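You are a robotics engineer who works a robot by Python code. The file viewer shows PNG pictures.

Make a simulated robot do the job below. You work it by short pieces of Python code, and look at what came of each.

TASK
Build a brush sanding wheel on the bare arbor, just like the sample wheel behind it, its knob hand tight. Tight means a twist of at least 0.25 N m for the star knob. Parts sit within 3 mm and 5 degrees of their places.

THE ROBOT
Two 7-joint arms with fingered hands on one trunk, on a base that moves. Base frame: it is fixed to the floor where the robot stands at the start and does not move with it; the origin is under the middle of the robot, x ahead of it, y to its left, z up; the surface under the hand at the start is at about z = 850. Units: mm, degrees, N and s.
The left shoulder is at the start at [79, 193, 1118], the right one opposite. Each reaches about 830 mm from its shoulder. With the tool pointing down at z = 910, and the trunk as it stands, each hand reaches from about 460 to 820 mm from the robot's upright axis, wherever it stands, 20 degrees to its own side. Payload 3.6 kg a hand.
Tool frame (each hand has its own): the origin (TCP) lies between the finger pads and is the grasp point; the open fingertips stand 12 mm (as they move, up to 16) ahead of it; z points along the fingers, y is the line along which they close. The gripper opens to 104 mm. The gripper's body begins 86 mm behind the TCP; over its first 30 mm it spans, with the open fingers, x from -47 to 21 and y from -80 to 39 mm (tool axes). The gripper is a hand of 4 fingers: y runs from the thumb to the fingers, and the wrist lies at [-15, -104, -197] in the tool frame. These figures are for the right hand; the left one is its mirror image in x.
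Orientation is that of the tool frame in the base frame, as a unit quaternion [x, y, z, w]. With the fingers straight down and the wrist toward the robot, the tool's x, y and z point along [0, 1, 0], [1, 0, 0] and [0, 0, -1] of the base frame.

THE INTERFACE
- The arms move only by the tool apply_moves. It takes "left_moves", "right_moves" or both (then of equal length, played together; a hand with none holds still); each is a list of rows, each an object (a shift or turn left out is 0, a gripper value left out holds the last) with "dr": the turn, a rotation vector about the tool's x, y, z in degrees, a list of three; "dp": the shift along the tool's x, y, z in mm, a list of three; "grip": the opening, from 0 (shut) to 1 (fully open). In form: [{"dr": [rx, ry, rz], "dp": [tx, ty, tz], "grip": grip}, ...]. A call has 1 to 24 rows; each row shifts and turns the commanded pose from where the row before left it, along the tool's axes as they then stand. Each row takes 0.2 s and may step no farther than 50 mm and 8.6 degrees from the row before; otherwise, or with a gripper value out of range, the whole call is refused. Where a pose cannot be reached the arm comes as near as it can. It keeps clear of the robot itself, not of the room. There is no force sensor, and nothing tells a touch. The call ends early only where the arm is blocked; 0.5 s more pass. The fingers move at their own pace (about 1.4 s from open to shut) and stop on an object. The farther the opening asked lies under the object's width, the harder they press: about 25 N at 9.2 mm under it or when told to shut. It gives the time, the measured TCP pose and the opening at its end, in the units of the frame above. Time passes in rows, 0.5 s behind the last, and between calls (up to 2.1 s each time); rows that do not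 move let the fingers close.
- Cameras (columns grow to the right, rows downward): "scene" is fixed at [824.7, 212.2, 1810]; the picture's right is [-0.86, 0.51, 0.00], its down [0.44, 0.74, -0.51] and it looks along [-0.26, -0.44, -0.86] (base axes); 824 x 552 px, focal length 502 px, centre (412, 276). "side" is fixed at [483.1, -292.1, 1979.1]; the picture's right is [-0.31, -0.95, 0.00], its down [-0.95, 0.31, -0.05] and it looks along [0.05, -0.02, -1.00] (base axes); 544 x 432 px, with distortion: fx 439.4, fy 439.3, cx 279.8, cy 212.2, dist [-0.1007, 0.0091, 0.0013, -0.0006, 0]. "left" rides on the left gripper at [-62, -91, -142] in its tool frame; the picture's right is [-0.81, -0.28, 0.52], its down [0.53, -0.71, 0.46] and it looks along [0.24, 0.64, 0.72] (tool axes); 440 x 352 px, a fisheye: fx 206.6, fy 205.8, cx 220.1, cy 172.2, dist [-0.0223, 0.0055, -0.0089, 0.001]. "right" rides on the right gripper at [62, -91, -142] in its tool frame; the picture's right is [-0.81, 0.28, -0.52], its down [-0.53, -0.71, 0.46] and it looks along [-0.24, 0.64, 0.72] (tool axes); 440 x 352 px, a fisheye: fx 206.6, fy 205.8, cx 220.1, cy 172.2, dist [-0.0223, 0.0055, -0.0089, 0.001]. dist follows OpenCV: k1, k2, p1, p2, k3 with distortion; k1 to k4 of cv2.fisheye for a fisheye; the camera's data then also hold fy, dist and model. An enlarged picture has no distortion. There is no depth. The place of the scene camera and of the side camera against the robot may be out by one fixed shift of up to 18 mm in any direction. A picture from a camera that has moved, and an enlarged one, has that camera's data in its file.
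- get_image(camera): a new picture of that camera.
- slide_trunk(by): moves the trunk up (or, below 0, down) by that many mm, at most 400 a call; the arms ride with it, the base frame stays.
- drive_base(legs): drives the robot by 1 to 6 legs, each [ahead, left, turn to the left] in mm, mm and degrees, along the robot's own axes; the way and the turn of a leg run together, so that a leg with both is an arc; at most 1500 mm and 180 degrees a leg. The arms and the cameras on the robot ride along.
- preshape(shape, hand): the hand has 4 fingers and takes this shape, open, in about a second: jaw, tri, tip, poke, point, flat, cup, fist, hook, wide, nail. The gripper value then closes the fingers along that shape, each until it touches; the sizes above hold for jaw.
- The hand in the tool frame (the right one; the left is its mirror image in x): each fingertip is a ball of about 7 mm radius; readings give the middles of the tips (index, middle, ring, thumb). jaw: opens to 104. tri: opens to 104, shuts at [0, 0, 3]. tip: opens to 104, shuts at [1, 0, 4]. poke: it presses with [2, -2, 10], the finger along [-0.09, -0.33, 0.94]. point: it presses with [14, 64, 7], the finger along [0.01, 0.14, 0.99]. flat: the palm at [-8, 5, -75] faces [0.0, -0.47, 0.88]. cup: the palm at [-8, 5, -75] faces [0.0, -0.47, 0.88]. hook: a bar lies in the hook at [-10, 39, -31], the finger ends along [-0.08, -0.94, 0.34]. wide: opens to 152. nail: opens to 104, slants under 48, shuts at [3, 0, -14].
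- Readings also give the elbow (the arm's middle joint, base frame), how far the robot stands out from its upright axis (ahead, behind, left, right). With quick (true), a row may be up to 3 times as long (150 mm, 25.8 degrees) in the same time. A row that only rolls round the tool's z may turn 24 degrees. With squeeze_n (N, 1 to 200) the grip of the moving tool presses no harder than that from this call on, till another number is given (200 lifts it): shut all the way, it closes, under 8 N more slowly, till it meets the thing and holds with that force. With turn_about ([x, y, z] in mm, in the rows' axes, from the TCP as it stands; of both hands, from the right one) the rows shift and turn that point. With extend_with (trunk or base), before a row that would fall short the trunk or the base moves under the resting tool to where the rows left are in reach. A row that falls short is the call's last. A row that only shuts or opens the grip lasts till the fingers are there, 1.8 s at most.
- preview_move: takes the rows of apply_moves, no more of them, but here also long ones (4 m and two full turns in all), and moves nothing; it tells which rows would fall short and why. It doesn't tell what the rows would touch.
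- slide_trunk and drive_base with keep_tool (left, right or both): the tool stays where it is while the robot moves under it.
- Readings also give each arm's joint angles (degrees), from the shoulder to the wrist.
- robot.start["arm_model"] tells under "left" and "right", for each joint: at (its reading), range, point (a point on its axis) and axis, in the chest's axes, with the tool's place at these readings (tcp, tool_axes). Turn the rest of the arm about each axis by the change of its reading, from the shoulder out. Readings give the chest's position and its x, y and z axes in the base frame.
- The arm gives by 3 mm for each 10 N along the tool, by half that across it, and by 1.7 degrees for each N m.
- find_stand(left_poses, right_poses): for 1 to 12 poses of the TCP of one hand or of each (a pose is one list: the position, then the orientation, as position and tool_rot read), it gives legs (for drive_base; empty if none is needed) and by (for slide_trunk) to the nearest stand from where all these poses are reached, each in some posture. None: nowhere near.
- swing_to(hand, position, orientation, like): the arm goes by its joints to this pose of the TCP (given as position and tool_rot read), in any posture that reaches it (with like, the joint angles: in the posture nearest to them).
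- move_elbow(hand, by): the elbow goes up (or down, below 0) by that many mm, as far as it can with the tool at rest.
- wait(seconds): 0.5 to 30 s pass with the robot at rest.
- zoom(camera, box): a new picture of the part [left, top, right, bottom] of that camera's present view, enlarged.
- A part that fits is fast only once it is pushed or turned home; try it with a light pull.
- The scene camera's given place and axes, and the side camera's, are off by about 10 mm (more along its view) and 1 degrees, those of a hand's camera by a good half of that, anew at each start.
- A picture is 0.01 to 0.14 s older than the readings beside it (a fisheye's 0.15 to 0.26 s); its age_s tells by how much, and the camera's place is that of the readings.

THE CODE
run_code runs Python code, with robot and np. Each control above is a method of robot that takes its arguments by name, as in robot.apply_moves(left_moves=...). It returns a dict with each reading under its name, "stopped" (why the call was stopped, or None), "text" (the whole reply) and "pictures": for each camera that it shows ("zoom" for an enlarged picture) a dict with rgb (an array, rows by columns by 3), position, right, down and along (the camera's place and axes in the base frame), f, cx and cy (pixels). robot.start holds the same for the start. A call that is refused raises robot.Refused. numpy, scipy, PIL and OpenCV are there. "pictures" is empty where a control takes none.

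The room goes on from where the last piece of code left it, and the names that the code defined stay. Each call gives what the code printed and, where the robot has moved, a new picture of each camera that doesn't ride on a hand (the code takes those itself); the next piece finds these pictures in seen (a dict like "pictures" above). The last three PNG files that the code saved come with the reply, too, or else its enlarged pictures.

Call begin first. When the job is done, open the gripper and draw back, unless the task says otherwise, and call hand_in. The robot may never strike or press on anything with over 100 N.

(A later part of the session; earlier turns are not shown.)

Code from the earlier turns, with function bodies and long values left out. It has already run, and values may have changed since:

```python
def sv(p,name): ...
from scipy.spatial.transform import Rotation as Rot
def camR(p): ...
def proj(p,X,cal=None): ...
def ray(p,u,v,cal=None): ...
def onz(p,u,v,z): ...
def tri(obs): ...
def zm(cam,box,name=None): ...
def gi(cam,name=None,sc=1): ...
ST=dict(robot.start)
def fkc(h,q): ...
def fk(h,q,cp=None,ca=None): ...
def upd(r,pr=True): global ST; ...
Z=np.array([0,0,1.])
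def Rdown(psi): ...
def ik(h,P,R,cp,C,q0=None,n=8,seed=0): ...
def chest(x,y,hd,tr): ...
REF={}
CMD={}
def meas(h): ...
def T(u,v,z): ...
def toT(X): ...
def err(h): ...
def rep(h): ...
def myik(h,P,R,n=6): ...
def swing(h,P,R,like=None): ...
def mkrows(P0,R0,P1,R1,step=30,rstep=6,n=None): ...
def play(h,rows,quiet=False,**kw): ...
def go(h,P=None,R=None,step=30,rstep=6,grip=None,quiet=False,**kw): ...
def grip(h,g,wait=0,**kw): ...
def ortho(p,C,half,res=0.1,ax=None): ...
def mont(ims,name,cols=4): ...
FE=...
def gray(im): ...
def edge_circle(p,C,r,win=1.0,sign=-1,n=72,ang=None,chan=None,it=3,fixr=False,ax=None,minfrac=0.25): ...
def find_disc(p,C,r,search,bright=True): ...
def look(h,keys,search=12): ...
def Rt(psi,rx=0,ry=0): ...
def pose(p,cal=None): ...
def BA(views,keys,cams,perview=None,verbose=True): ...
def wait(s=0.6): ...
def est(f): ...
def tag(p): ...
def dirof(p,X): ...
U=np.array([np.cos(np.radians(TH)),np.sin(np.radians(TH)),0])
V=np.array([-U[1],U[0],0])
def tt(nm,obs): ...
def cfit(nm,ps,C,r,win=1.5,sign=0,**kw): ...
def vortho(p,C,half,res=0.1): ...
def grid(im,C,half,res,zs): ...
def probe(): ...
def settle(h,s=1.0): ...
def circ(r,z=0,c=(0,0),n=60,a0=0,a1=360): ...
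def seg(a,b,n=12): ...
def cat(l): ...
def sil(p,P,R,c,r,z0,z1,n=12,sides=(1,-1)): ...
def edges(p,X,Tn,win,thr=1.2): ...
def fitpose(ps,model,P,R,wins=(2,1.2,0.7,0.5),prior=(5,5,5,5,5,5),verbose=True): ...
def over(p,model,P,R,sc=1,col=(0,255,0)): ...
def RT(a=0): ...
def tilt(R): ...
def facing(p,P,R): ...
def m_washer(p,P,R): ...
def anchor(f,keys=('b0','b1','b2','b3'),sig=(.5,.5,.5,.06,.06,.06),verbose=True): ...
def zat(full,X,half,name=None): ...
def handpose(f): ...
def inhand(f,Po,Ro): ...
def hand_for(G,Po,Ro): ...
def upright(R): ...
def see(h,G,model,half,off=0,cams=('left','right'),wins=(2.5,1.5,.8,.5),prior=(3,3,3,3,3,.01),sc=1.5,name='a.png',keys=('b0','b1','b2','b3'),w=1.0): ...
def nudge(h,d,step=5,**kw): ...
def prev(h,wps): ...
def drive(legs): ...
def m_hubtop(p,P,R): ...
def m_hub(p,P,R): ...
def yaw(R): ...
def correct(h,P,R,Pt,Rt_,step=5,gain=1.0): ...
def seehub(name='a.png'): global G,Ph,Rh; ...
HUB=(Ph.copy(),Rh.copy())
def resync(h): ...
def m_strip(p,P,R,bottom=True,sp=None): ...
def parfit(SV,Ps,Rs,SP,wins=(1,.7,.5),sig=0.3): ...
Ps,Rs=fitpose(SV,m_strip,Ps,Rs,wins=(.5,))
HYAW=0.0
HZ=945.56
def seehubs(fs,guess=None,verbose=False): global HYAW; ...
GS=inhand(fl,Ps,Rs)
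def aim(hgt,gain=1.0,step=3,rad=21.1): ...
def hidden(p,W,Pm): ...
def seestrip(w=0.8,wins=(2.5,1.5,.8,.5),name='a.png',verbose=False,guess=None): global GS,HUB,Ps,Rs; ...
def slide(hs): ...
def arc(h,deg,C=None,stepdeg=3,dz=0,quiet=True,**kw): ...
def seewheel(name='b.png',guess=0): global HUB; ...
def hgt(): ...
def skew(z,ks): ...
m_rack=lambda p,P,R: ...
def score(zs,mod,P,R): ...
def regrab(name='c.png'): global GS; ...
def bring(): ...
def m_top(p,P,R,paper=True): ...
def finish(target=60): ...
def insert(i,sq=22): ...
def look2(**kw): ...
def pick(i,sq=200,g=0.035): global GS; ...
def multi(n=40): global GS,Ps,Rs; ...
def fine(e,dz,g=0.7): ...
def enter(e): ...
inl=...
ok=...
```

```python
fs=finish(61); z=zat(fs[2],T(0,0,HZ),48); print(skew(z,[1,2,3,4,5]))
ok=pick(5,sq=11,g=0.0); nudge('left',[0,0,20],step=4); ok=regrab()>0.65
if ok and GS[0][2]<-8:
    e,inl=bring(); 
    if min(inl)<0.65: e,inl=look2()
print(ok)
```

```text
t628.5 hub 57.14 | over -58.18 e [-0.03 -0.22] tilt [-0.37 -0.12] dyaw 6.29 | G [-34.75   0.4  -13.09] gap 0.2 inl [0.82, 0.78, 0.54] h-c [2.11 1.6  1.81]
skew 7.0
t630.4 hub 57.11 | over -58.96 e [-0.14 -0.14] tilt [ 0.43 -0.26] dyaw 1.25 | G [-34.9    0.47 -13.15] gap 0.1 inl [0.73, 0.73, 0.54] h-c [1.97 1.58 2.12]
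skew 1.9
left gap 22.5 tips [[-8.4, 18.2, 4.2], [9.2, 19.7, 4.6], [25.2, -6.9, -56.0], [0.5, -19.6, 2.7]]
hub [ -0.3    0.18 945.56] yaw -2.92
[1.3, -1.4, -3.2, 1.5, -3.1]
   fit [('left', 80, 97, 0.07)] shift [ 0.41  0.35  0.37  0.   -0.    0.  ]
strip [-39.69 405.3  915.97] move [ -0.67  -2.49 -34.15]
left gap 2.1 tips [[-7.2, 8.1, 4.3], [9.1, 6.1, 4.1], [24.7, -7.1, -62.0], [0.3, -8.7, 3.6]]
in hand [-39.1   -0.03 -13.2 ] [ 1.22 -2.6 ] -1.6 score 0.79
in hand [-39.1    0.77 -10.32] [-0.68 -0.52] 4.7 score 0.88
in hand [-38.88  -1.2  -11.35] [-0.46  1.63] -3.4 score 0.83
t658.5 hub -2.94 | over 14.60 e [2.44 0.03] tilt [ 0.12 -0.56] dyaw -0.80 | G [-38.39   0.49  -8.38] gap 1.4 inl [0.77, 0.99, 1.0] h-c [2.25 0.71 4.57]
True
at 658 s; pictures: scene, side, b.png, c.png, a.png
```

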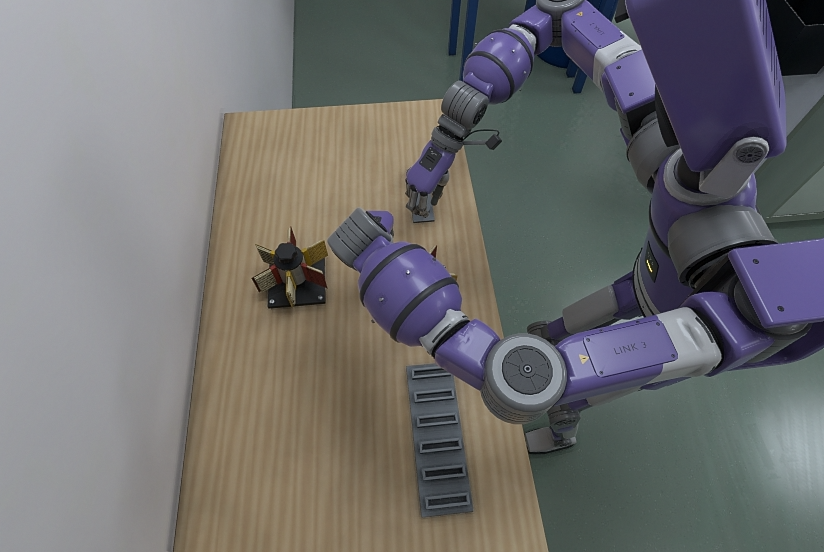

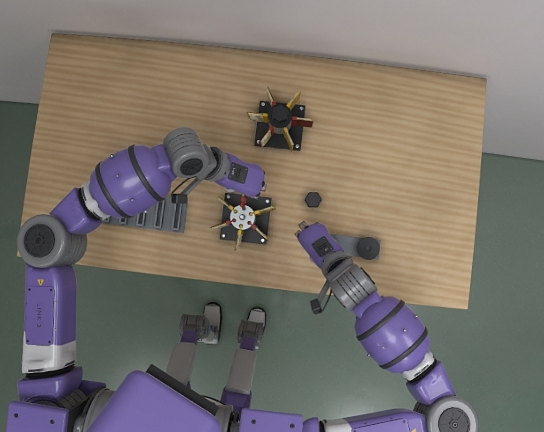

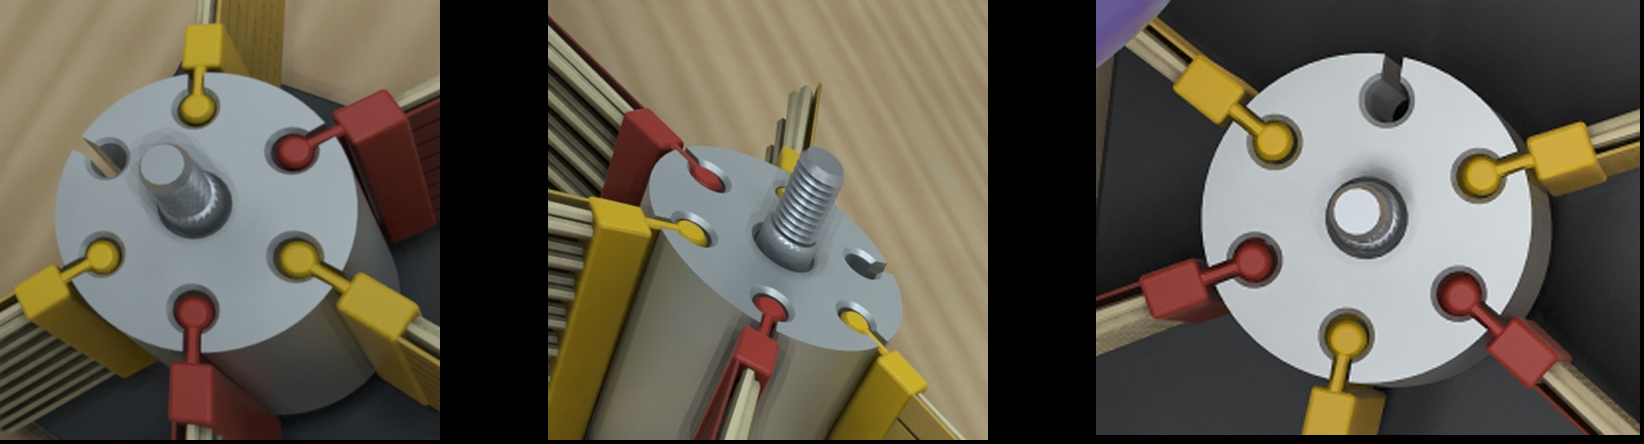

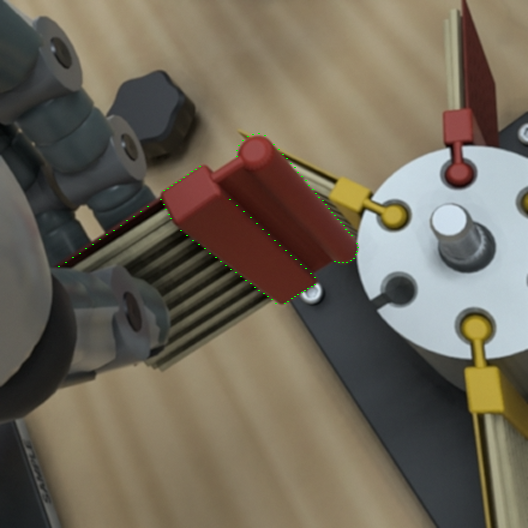

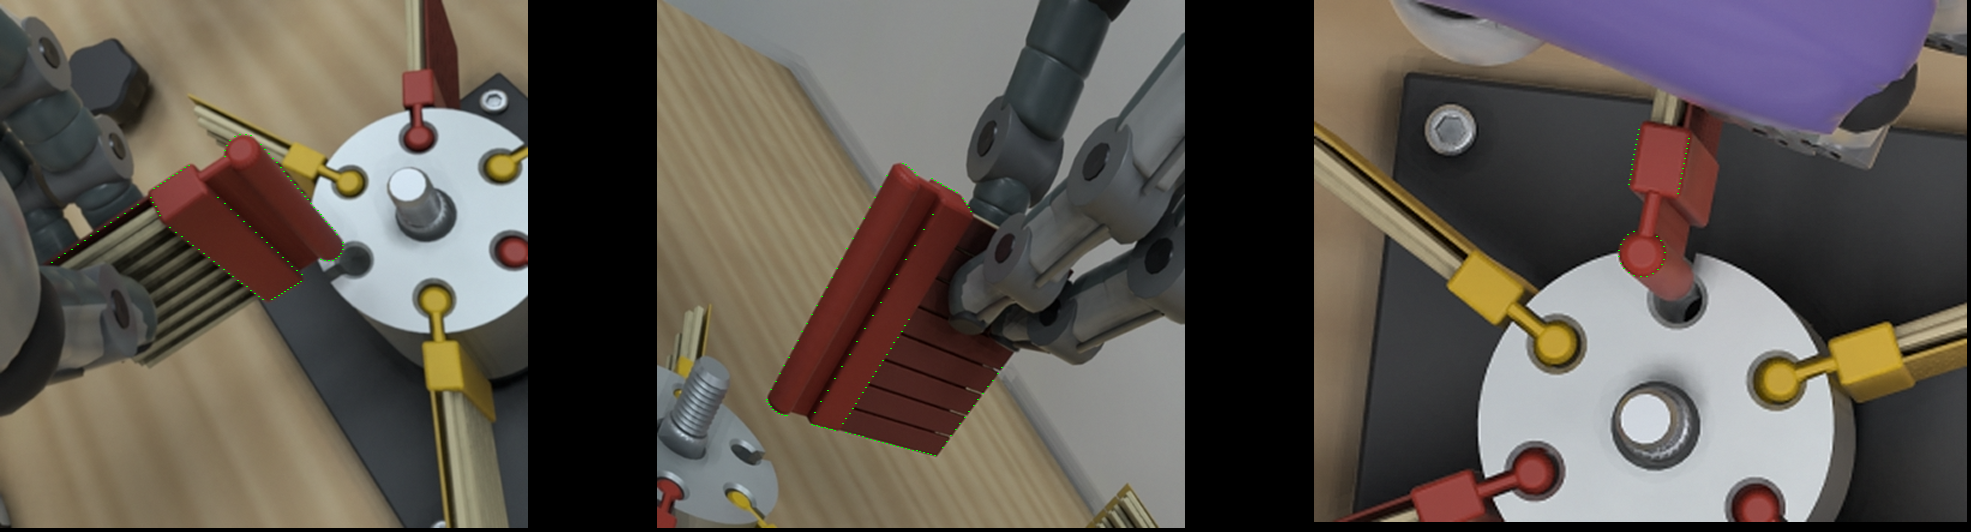

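```python
def fine(e,dz,g=0.7):
    d=HUB[1]@np.array([-(e[0]-0.25)*g,-e[1]*g,dz]); go('left',CMD['left'][0]+d,step=1.5,quiet=True)
resync('left'); e,inl=look2()
aim(6,rad=21.25); e,inl=look2(); ok=enter(e)
if ok: ok=slide([-12,-26,-42,-56.5])
print(ok)
```

```text
t660.1 hub -2.96 | over 14.68 e [ 2.2 -0. ] tilt [ 0.19 -0.61] dyaw -0.77 | G [-38.45   0.58  -8.36] gap 1.4 inl [0.65, 0.96, 0.93] h-c [-0.16 -0.53  0.12]
t660.9 hub -2.94 | over 14.83 e [ 2.12 -0.12] tilt [ 0.32 -0.46] dyaw -0.78 | G [-38.41   0.49  -8.46] gap 1.4 inl [0.57, 0.87, 0.95] h-c [-0.1  -0.62  0.16]
t661.7 hub -2.94 | over 14.59 e [ 2.28 -0.06] tilt [ 0.17 -0.57] dyaw -0.86 | G [-38.39   0.58  -8.3 ] gap 1.4 inl [0.7, 0.99, 0.95] h-c [-0.18 -0.53  0.08]
t663.5 hub -2.93 | over 6.09 e [0.16 0.63] tilt [ 0.22 -0.27] dyaw 0.09 | G [-38.28   0.26  -8.58] gap 1.4 inl [0.64, 0.99, 0.98] h-c [-0.22 -0.29 -0.26]
t664.3 hub -2.92 | over 6.00 e [0.23 0.54] tilt [ 0.18 -0.17] dyaw 0.01 | G [-38.24   0.31  -8.44] gap 1.4 inl [0.73, 0.99, 0.98] h-c [-0.22 -0.26 -0.21]
t665.8 hub -2.95 | over 2.52 e [0.17 0.47] tilt [ 0.21 -0.11] dyaw 0.06 | G [-38.28   0.34  -8.41] gap 1.4 inl [0.74, 0.99, 0.98] h-c [-0.16  0.12  0.32]
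t667.2 hub -2.97 | over 0.13 e [-0.36 -0.54] tilt [0.34 1.05] dyaw 0.13 | G [-38.24  -0.33  -9.2 ] gap 0.7 inl [0.89, 0.96, 0.98] h-c [-0.85  0.   -0.8 ]
t668.7 hub -2.95 | over 2.27 e [-0.24 -0.4 ] tilt [0.28 1.01] dyaw 0.00 | G [-38.22  -0.14  -8.44] gap 0.7 inl [0.8, 0.99, 0.98] h-c [-1.09 -0.01  0.48]
t670.3 hub -2.94 | over 0.15 e [0.2  0.03] tilt [0.4  1.07] dyaw 0.11 | G [-38.23  -0.14  -8.58] gap 0.7 inl [0.82, 0.94, 0.93] h-c [-0.89  0.27 -0.01]
t671.9 hub -2.94 | over -2.95 e [0.59 0.17] tilt [-0.28  0.35] dyaw 0.53 | G [-38.41   0.47  -8.02] gap 0.5 inl [0.71, 0.99, 0.95] h-c [-0.84  0.03 -0.12]
t673.1 hub -2.96 | over -3.91 e [ 0.54 -0.02] tilt [-0.22  0.51] dyaw 0.55 | G [-38.36   0.22  -8.63] gap 0.5 inl [0.83, 0.98, 0.98] h-c [-0.86 -0.07  0.18]
t674.8 hub -2.87 | over -12.43 e [ 0.35 -0.14] tilt [-0.31  0.02] dyaw -0.02 | G [-38.31   0.28  -8.39] gap 0.5 inl [0.75, 0.84, 1.0] h-c [-0.63 -0.23  0.19]
   hub views differ [array([  0.86,  -0.  , 945.56]), array([ -0.29,  -0.08, 945.56]), array([  0.1 ,   0.28, 945.56])] [np.float64(-2.7805873143345936), np.float64(-2.8343656672433304), np.float64(-2.8596036191496825)]
t676.9 hub -2.83 | over -26.45 e [0.18 0.34] tilt [-0.02  0.58] dyaw 0.58 | G [-38.29   1.08  -7.41] gap 0.5 inl [0.65, 0.89, 0.98] h-c [-0.19  1.17  0.57]
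t679.3 hub -2.46 | over -42.15 e [0.11 0.16] tilt [-0.53 -0.12] dyaw 0.09 | G [-38.36   0.99  -7.2 ] gap 0.5 inl [0.71, 0.73, 0.91] h-c [-0.45  1.5   0.58]
t681.5 hub -2.60 | over -56.61 e [ 0.16 -0.21] tilt [ 0.41 -0.39] dyaw -0.46 | G [-38.37   0.94  -7.43] gap 0.5 inl [0.67, 0.51, 1.0] h-c [-0.19  0.97  0.21]
True
at 682 s; pictures: scene, side, a.png
```

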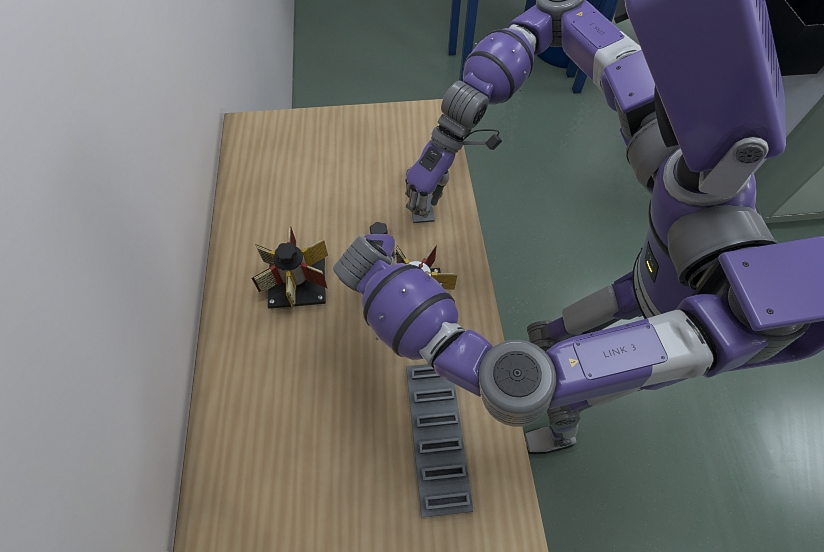

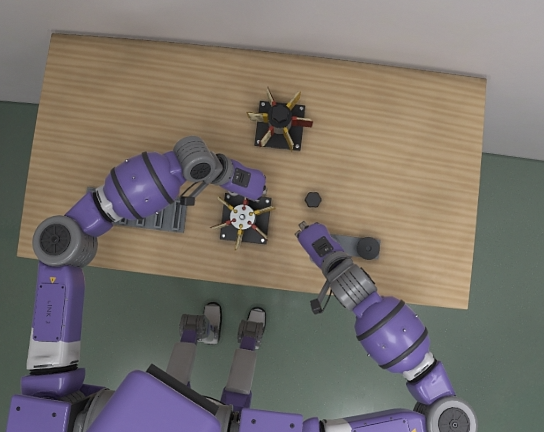

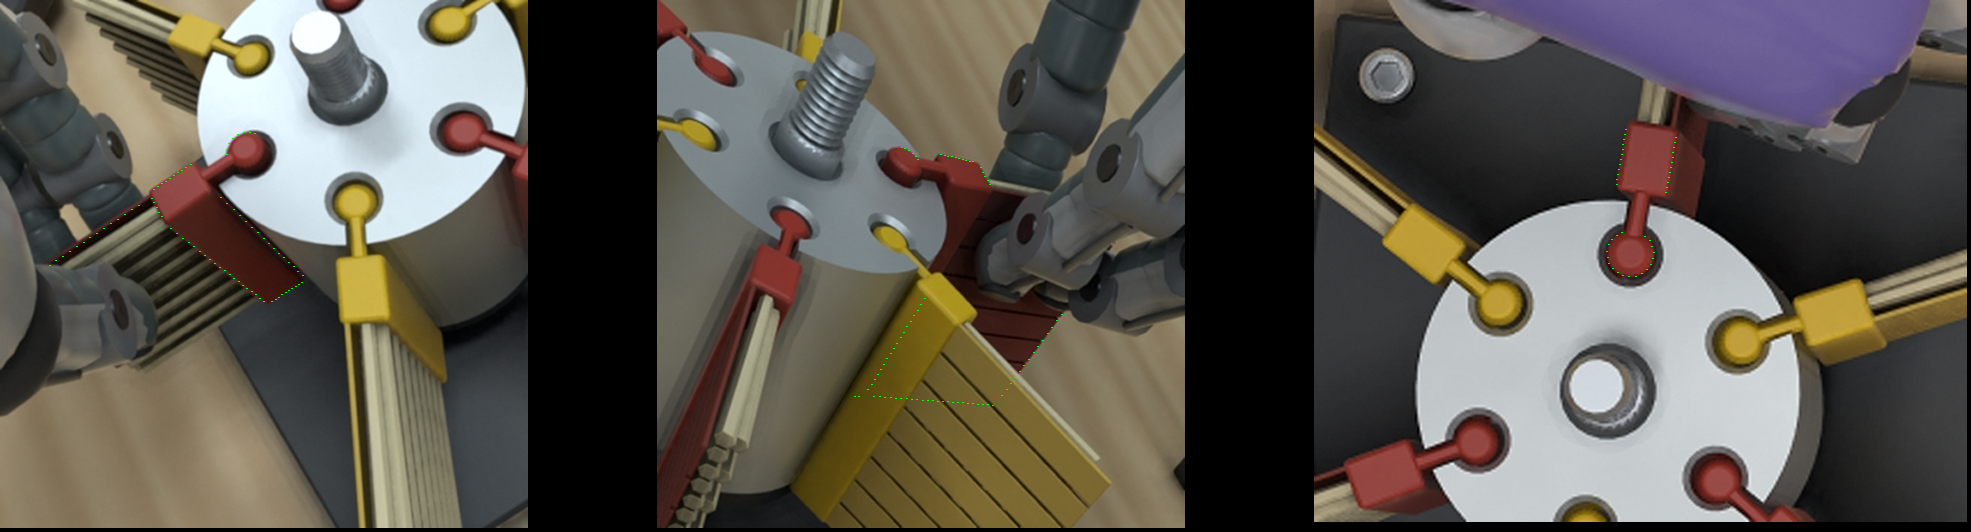

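```python
p=REF['sd_sam']; pts={'r':[(350,197),(239,116),(224,250)],'y':[(319,126),(193,182),(302,260)]}
allp=[onz(p,*q,945.3) for k in pts for q in pts[k]]; Cs=np.mean(allp,0); print(toT(Cs))
for k in pts: print(k,[round(float(np.degrees(np.arctan2((onz(p,*q,945.3)-Cs)@V,(onz(p,*q,945.3)-Cs)@U))),1) for q in pts[k]])
ang=[np.degrees(np.arctan2((onz(p,*q,945.3)-Cs)@V,(onz(p,*q,945.3)-Cs)@U))%120 for q in pts['r']]; SAMP=float(np.mean(ang)); print(SAMP)
if 15<SAMP<50:
    arc('left',SAMP-HYAW+6,stepdeg=2.5); seestrip(guess=SAMP)
    for k in range(2):
        dy=skew(zat(gi('side'),T(0,0,HZ),48),[0])[0]; print('skew',dy)
        if k and abs(dy)<2: break
        arc('left',-0.8*dy-1e-3,C=Ps*[1,1,0],stepdeg=1.5,dz=min(0,-(Ps[2]-HZ)+0.2)); seestrip()
    grip('left',0.22,2); go('left',CMD['left'][0]+70*Z,step=12,quiet=True); go('left',T(-20,215,1010),Rt(-75))
    fs=seewheel(guess=HYAW); z=zat(fs[2],T(0,0,HZ),88,'c.png'); print(skew(zat(fs[2],T(0,0,HZ),48),range(6)))
```

```text
[250.06 -60.28 945.3 ]
r [-89.9, 30.1, 149.3]
y [-30.7, 91.6, -150.5]
29.845793122658375
t685.9 hub 29.51 | over -56.53 e [ 0.21 -0.35] tilt [0.23 0.14] dyaw 8.35 | G [-39.77   3.78  -7.2 ] gap 0.0 inl [0.79, 0.39, 0.75] h-c [-0.01  1.68  0.82]
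skew 3.7
t687.5 hub 29.69 | over -59.80 e [ 0.5  -0.69] tilt [0.84 0.  ] dyaw 5.71 | G [-39.54   3.88  -7.26] gap 0.0 inl [0.77, 1.0, 0.5] h-c [0.13 1.56 0.34]
skew 0.3
left gap 24.0 tips [[-8.6, 17.7, 3.9], [9.2, 18.6, 4.3], [25.9, -6.4, -56.0], [0.7, -19.0, 2.8]]
left T [ -18.91  216.54 1011.  ] err [1.64 0.95 1.  ] [ 0.33 -0.14 -0.4 ] gap 24.0 q [113.1, 62.5, -91.8, 114.5, 106.1, -55.1, -29.2] stopped None
hub [ -0.27   0.2  945.56] yaw 29.62
[2.4, 0.5, -3.4, -3.2, -2.8, -3.2]
at 694 s; pictures: scene, side, a.png, b.png, c.png
```

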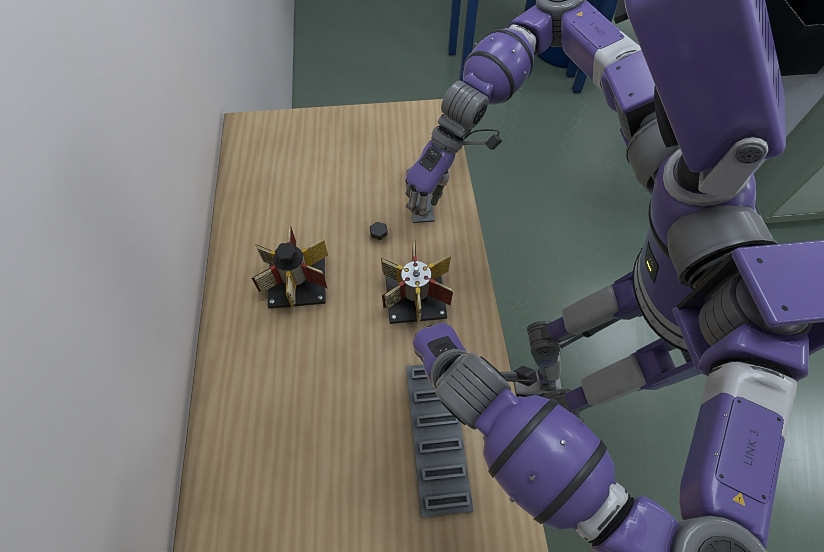

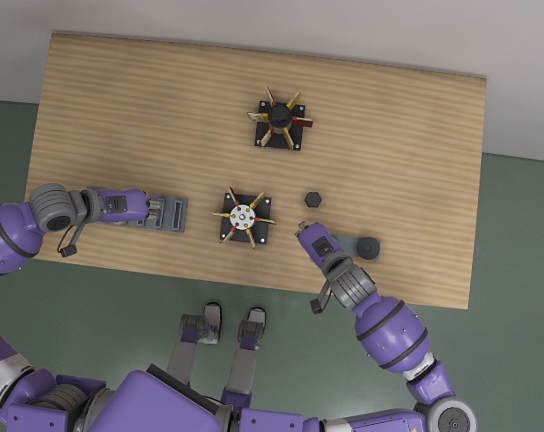

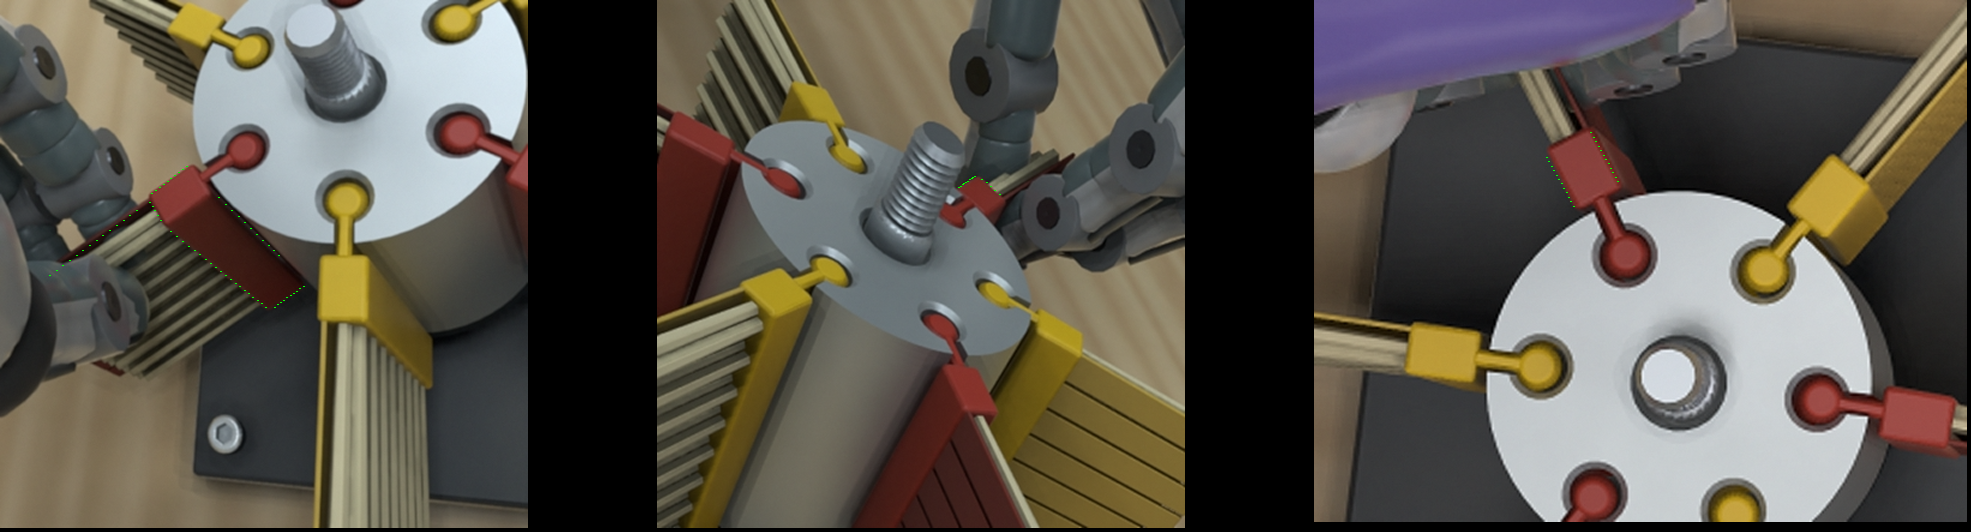

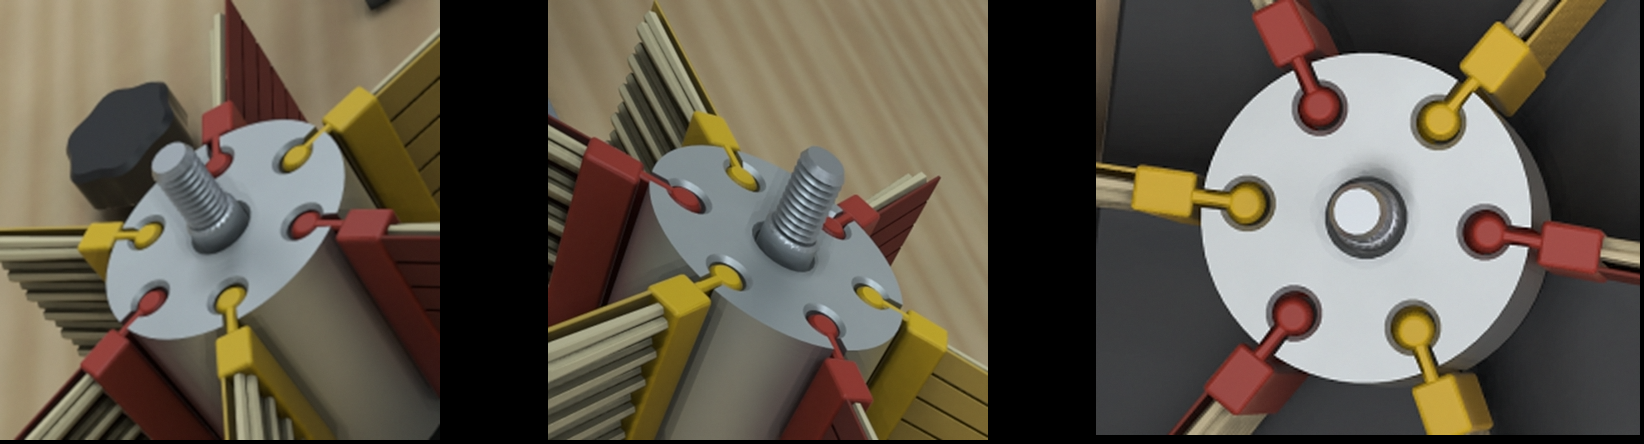

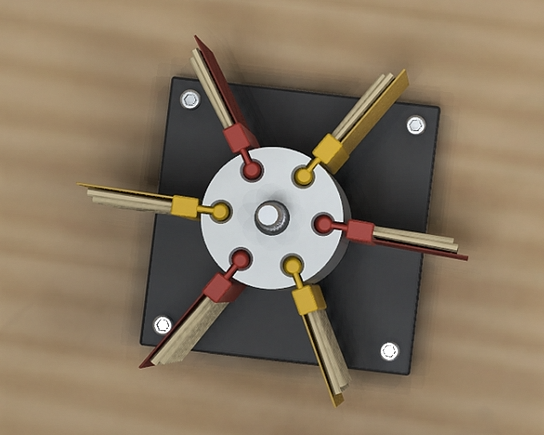

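```python
resync('right')
go('right',T(-45,-200,990),Rt(50)); go('right',T(-40,-318,950),Rt(60),grip=0.76,squeeze_n=200); go('right',T(-40,-318,897),step=15)
f=settle('right'); z=zat(f,FE['w2'],45)
Pw,Rw=fitpose([z],m_washer,FE['w2'],RT(),wins=(3,2,1,.5),prior=(3,3,.3,.01,.01,.01)); print(toT(Pw))
d=toT(Pw)-toT(handpose(f)[0])+[0,0.3,1.0]; print(d)
im=over(z,m_washer,Pw,Rw,1)
if np.abs(d[:2]).max()<4 and score([z],m_washer,Pw,Rw)>0.45:
    nudge('right',[d[0],d[1],-5]); nudge('right',[0,0,d[2]+5],step=6); f=settle('right',0.8)
    grip('right',0.0,3,squeeze_n=14); nudge('right',[0,0,25],step=6); f=settle('right'); Ph_,Rh_=handpose(f); z2=zat(f,Ph_,50)
    Pw,Rw=fitpose([z2],m_washer,Ph_+Rh_@[-1,-1.3,1],RT(),wins=(3,2,1.2,.7,.5),prior=(3,3,1,3,3,.01)); G=inhand(f,Pw,Rw); print(G[0],tilt(Rw))
    mont([im,over(z2,m_washer,Pw,Rw,1)],'a.png')
else: mont([im],'a.png')
```

```text
right T [ -45.44 -201.05  991.5 ] err [-0.83 -0.77  1.5 ] [ 0.11 -0.47 -0.23] gap 19.2 q [87.5, 87.5, -70.0, 122.0, 98.0, -49.8, -19.9] stopped None
right T [ -40.4  -319.92  949.6 ] err [-1.17 -1.58 -0.4 ] [ 0.2  -0.36  0.03] gap 79.4 q [81.6, 89.0, -71.2, 97.3, 122.3, -56.8, -65.3] stopped None
right T [ -40.1  -317.47  898.  ] err [0.13 0.52 1.  ] [ 0.2  -0.36 -0.07] gap 79.4 q [76.3, 86.1, -74.0, 94.6, 123.4, -50.2, -70.4] stopped None
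right est T [ -40.94 -317.79  898.17] est-cmd [-0.94  0.21  1.17] [ 0.17 -0.37 -0.04] gap 79.4
   fit [('right', 118, 170, 0.09)] shift [ 0.81 -0.19  0.13 -0.   -0.   -0.  ]
[ -39.19 -317.99  871.63]
[  1.75   0.11 -25.54]
right est T [ -38.85 -317.31  872.44] est-cmd [-0.6   0.59  0.98] [ 0.13 -0.35 -0.03] gap 79.4
right gap 49.3 tips [[8.2, 28.2, 3.8], [-8.3, 30.0, 3.6], [-24.4, -6.6, -62.2], [0.0, -36.4, 3.6]]
right est T [ -38.65 -316.49  897.11] est-cmd [-0.4   1.4   0.65] [ 0.13 -0.43 -0.01] gap 48.9
   fit [('right', 93, 170, 0.11)] shift [-1.76  0.18  0.26 -0.83 -0.57  0.  ]
[ 0.61 -2.02  0.73] [-0.57  0.83]
at 708 s; pictures: scene, side, a.png
```

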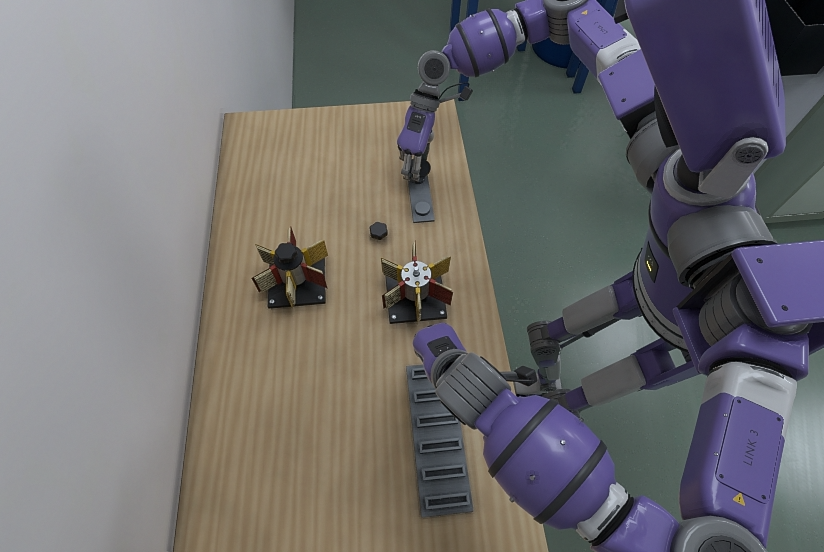

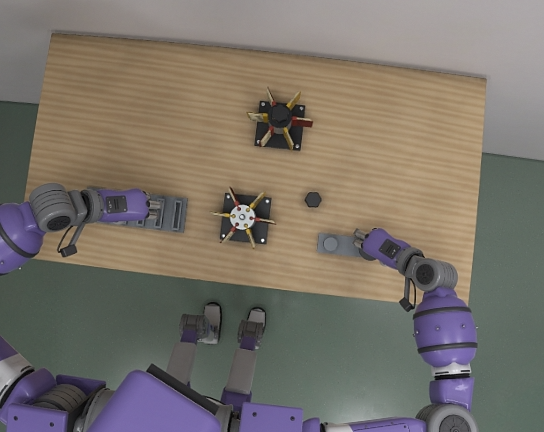

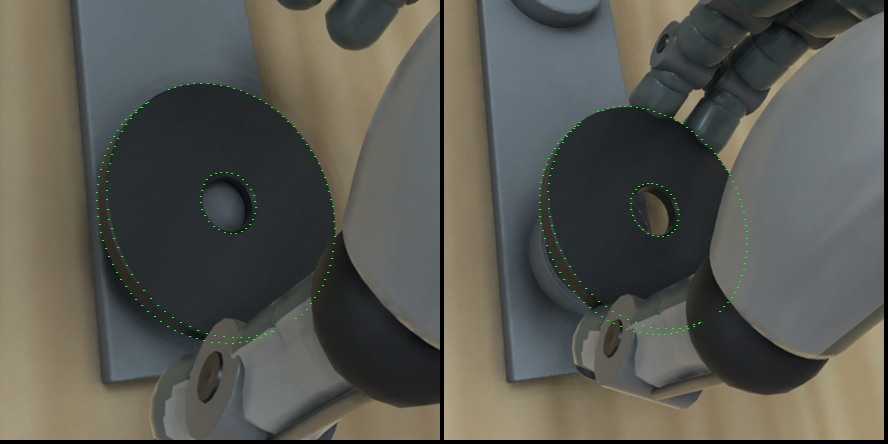

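```python
go('right',CMD['right'][0]*[1,1,0]+1010*Z,step=20)
P,R=hand_for(G,T(0,0,1008),upright(Rw)); go('right',P,R,step=25)
nudge('right',[0,0,-28],step=8)
Pw,Rw,G,zs=see('right',G,m_washer,45,-5); print(G[0])
correct('right',Pw,Rw,T(0,0,974),upright(Rw)); Pw,Rw,G,zs=see('right',G,m_washer,45,-5); print(G[0])
```

```text
right T [ -37.8  -318.39 1010.7 ] err [ 0.2  -0.64  0.7 ] [-0.06 -0.36 -0.07] gap 48.7 q [83.3, 90.1, -62.4, 98.8, 120.7, -65.4, -58.5] stopped None
right T [   3.13    0.16 1011.  ] err [ 0.91 -1.82  2.25] [-0.16 -0.37 -0.21] gap 48.1 q [93.1, 50.5, -67.5, 117.7, 79.0, -63.5, 4.7] stopped None
   anchor left ['b2', 'b3'] [-0.32 -0.15 -0.06 -0.01  0.02 -0.02] maxres 0.07
   anchor right ['b0', 'b1'] [ 0.36  0.27 -0.42  0.02 -0.   -0.04] maxres 0.22
   fit [('left', 104, 170, 0.1), ('right', 82, 170, 0.17)] shift [ 0.01 -0.42 -0.35  0.89  1.45 -0.  ]
   obj [  0.36  -0.48 982.77] tilt [ 1.55 -1.23] hand [  1.91   1.36 983.88] hand-cmd [ 0.36 -0.07  3.13] gap 48.1
[ 0.39 -2.39  1.08]
   anchor left ['b2', 'b3'] [-0.33 -0.12 -0.06 -0.    0.03 -0.02] maxres 0.06
   anchor right ['b1'] [ 0.47 -0.13  0.09 -0.01 -0.03  0.  ] maxres 0.04
   fit [('left', 105, 170, 0.08), ('right', 82, 170, 0.16)] shift [-0.82 -0.38  1.24 -0.03 -0.91 -0.  ]
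   obj [ -0.67  -0.12 973.79] tilt [-1.15 -0.17] hand [  1.67   2.12 973.68] hand-cmd [0.43 0.25 1.7 ] gap 48.8
[ 0.89 -3.11 -0.18]
at 716 s; pictures: scene, side, a.png
```

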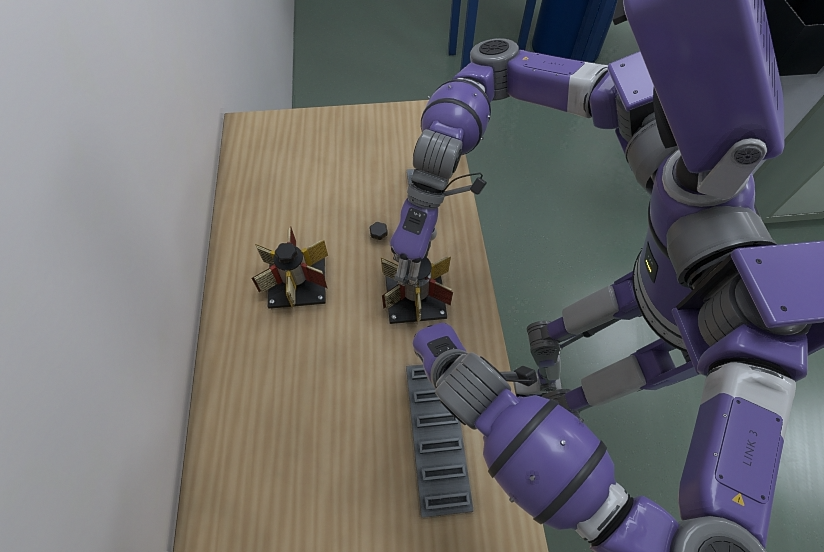

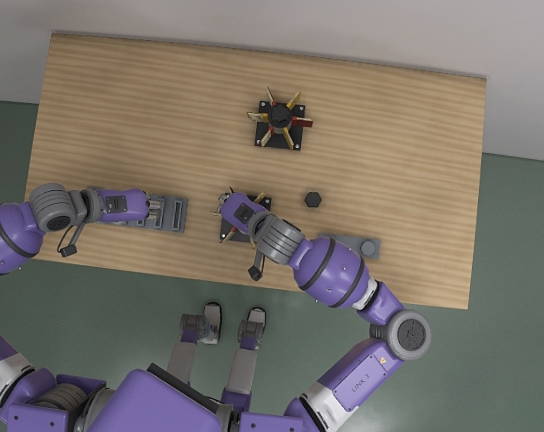

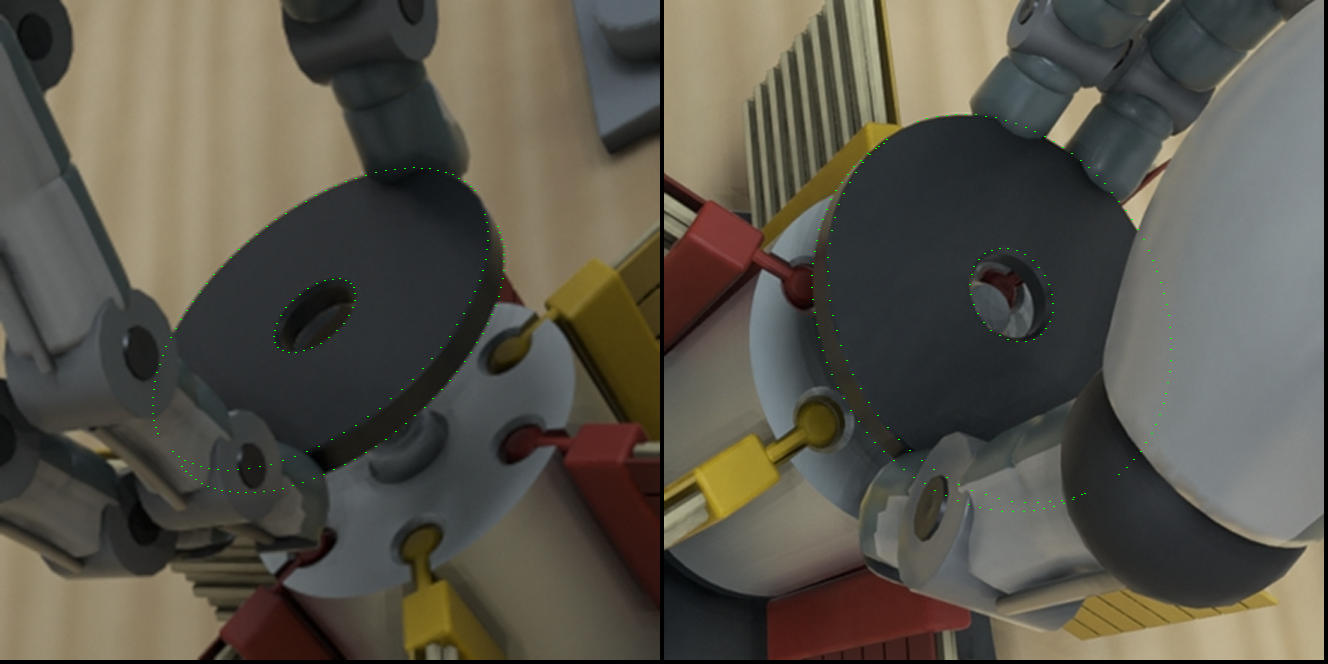

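```python
for zt in(962,956.5,952.8):
    correct('right',Pw,Rw,T(-0.1,0.1,zt),upright(Rw),step=3,gain=0.5); Pw,Rw,G,zs=see('right',G,m_washer,45,-5); print(G[0])
    if abs(Pw[2]-zt)>1.8 or np.hypot(*toT(Pw)[:2])>1.6: print('check'); break
```

```text
anchor left ['b2', 'b3'] [-0.32 -0.08 -0.04 -0.    0.02 -0.02] maxres 0.05
   anchor right ['b0', 'b1'] [-0.28  0.34 -0.41  0.03  0.03 -0.02] maxres 0.1
   fit [('left', 101, 170, 0.13), ('right', 84, 170, 0.13)] shift [ 0.79 -0.03 -0.93 -0.16 -0.39 -0.  ]
   obj [  1.34   0.07 962.05] tilt [-0.85  0.43] hand [  2.88   2.34 962.83] hand-cmd [1.1  0.25 2.66] gap 48.2
[ 0.19 -2.75  0.75]
   anchor left ['b2', 'b3'] [-0.32 -0.13 -0.04 -0.01  0.03 -0.02] maxres 0.05
   anchor right ['b1'] [ 0.08 -0.17  0.03 -0.01 -0.   -0.  ] maxres 0.01
   fit [('left', 107, 170, 0.15), ('right', 85, 170, 0.14)] shift [-0.5   0.39 -0.27 -0.42 -0.51  0.  ]
   obj [ -1.52   0.87 956.34] tilt [-1.04  0.31] hand [  0.52   2.74 957.4 ] hand-cmd [0.19 0.61 2.78] gap 48.3
[ 0.82 -2.66  1.02]
check
at 720 s; pictures: scene, side, a.png
```

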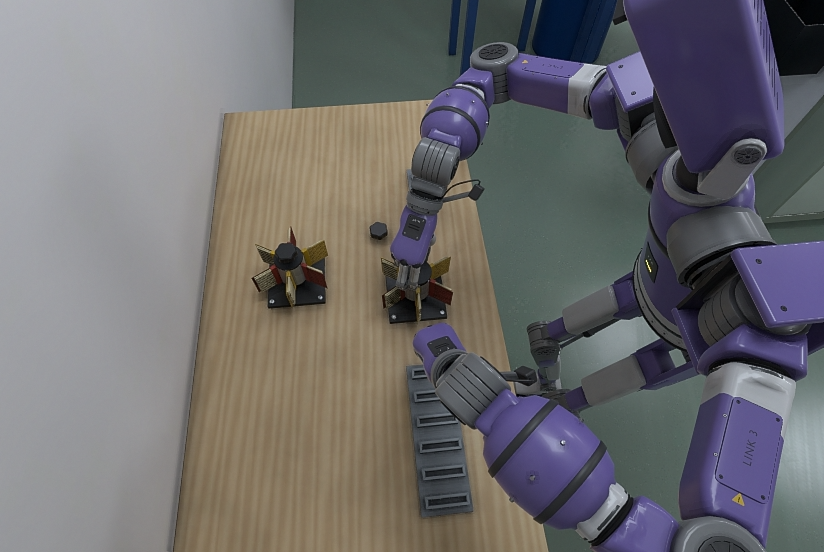

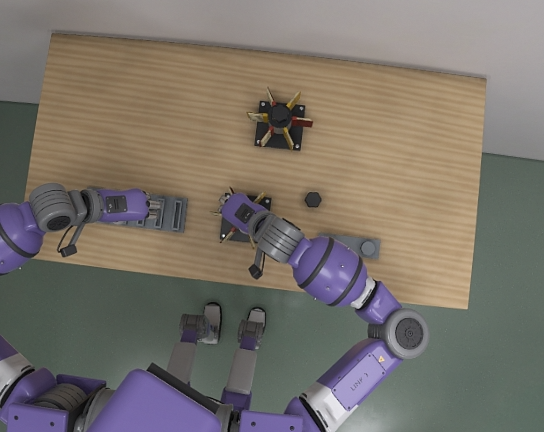

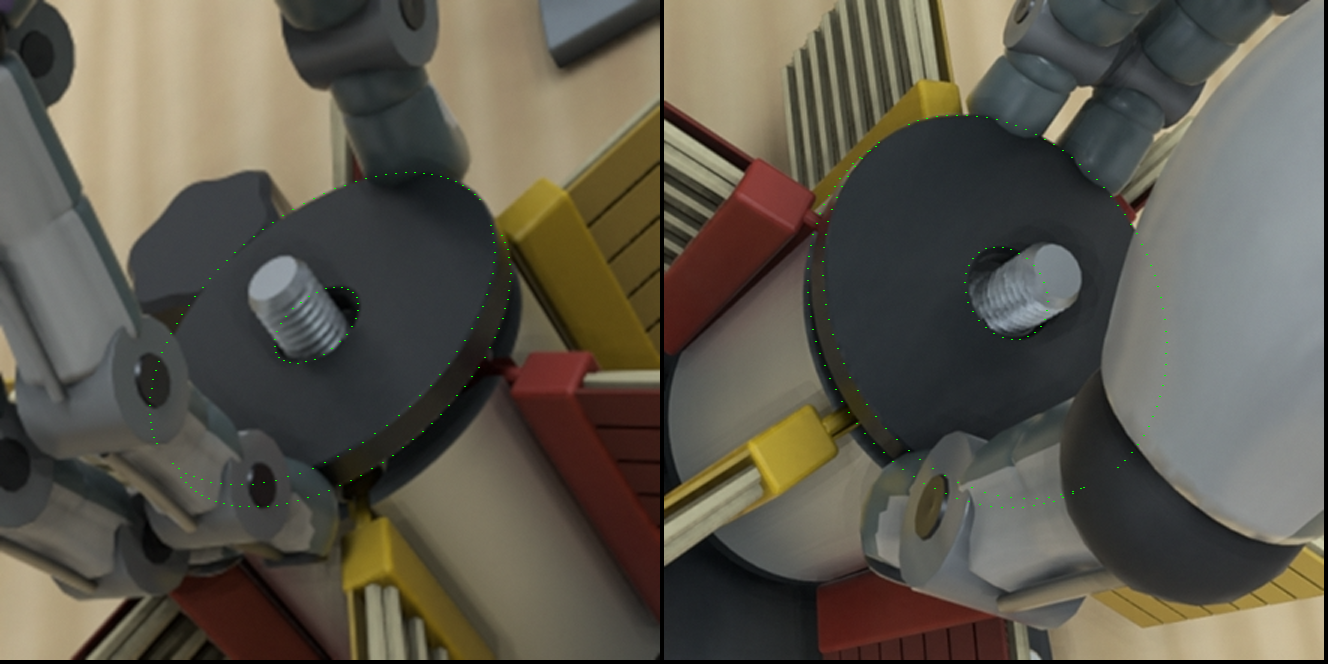

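```python
nudge('right',[1.0,-0.6,-1.2]); Pw,Rw,G,zs=see('right',G,m_washer,45,-5)
t=toT(Pw); nudge('right',[-t[0]*.6,-t[1]*.6,952.8-t[2]],step=1.2); Pw,Rw,G,zs=see('right',G,m_washer,45,-5)
if np.hypot(*toT(Pw)[:2])<1.0:
    grip('right',0.7,3); go('right',CMD['right'][0]+55*Z,step=10)
    wait(1); fs=[anchor(tag(gi(c))) for c in('left','right')]; zs=[zat(f,T(0,0,950),50) for f in fs]
    Pw,Rw=fitpose(zs,m_washer,T(0,0,950.6),RT(),wins=(3,2,1,.5),prior=(3,3,5,3,3,.01)); print(toT(Pw),tilt(Rw))
    mont([over(z,m_washer,Pw,Rw,1.3) for z in zs],'b.png',2)
```

```text
anchor left ['b2', 'b3'] [-0.31 -0.1  -0.02 -0.    0.02 -0.02] maxres 0.04
   anchor right ['b1'] [ 0.64 -0.37  0.13 -0.02 -0.03 -0.  ] maxres 0.05
   fit [('left', 110, 170, 0.1), ('right', 88, 170, 0.13)] shift [ 0.25 -0.45  0.79 -0.    0.47 -0.  ]
   obj [ -0.44  -0.91 954.8 ] tilt [-0.58  0.33] hand [  1.37   1.41 955.06] hand-cmd [ 0.04 -0.12  1.64] gap 48.3
   anchor left ['b2', 'b3'] [-0.82 -0.23  0.09 -0.02  0.06 -0.04] maxres 0.06
   anchor right ['b1'] [ 0.76 -0.57  0.16 -0.03 -0.04 -0.  ] maxres 0.06
   fit [('left', 62, 170, 0.22), ('right', 64, 170, 0.17)] shift [ 1.   -0.22 -1.42 -2.47 -1.88  0.  ]
   obj [  0.4    0.3  954.84] tilt [-2.66  2.48] hand [  1.18   2.85 956.52] hand-cmd [-0.41  0.77  5.1 ] gap 39.6
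right gap 71.8 tips [[9.1, 44.1, 3.9], [-9.3, 43.8, 3.5], [-24.8, -7.2, -54.8], [0.2, -44.5, 3.5]]
right T [   0.52    1.05 1009.6 ] err [-1.4  -0.49  3.18] [ 0.41 -0.38 -0.22] gap 71.8 q [93.4, 50.3, -68.3, 118.3, 77.9, -63.7, 5.7] stopped None
   anchor left ['b2', 'b3'] [-0.32  0.09 -0.03  0.01  0.03 -0.01] maxres 0.03
   anchor right ['b0', 'b1'] [ 0.45  0.2  -0.24  0.02 -0.02 -0.03] maxres 0.16
   fit [('left', 142, 170, 0.1), ('right', 142, 170, 0.08)] shift [ 0.36 -0.18 -0.13 -0.33  0.21  0.  ]
[  0.36  -0.18 950.47] [0.21 0.33]
at 728 s; pictures: scene, side, a.png, b.png
```

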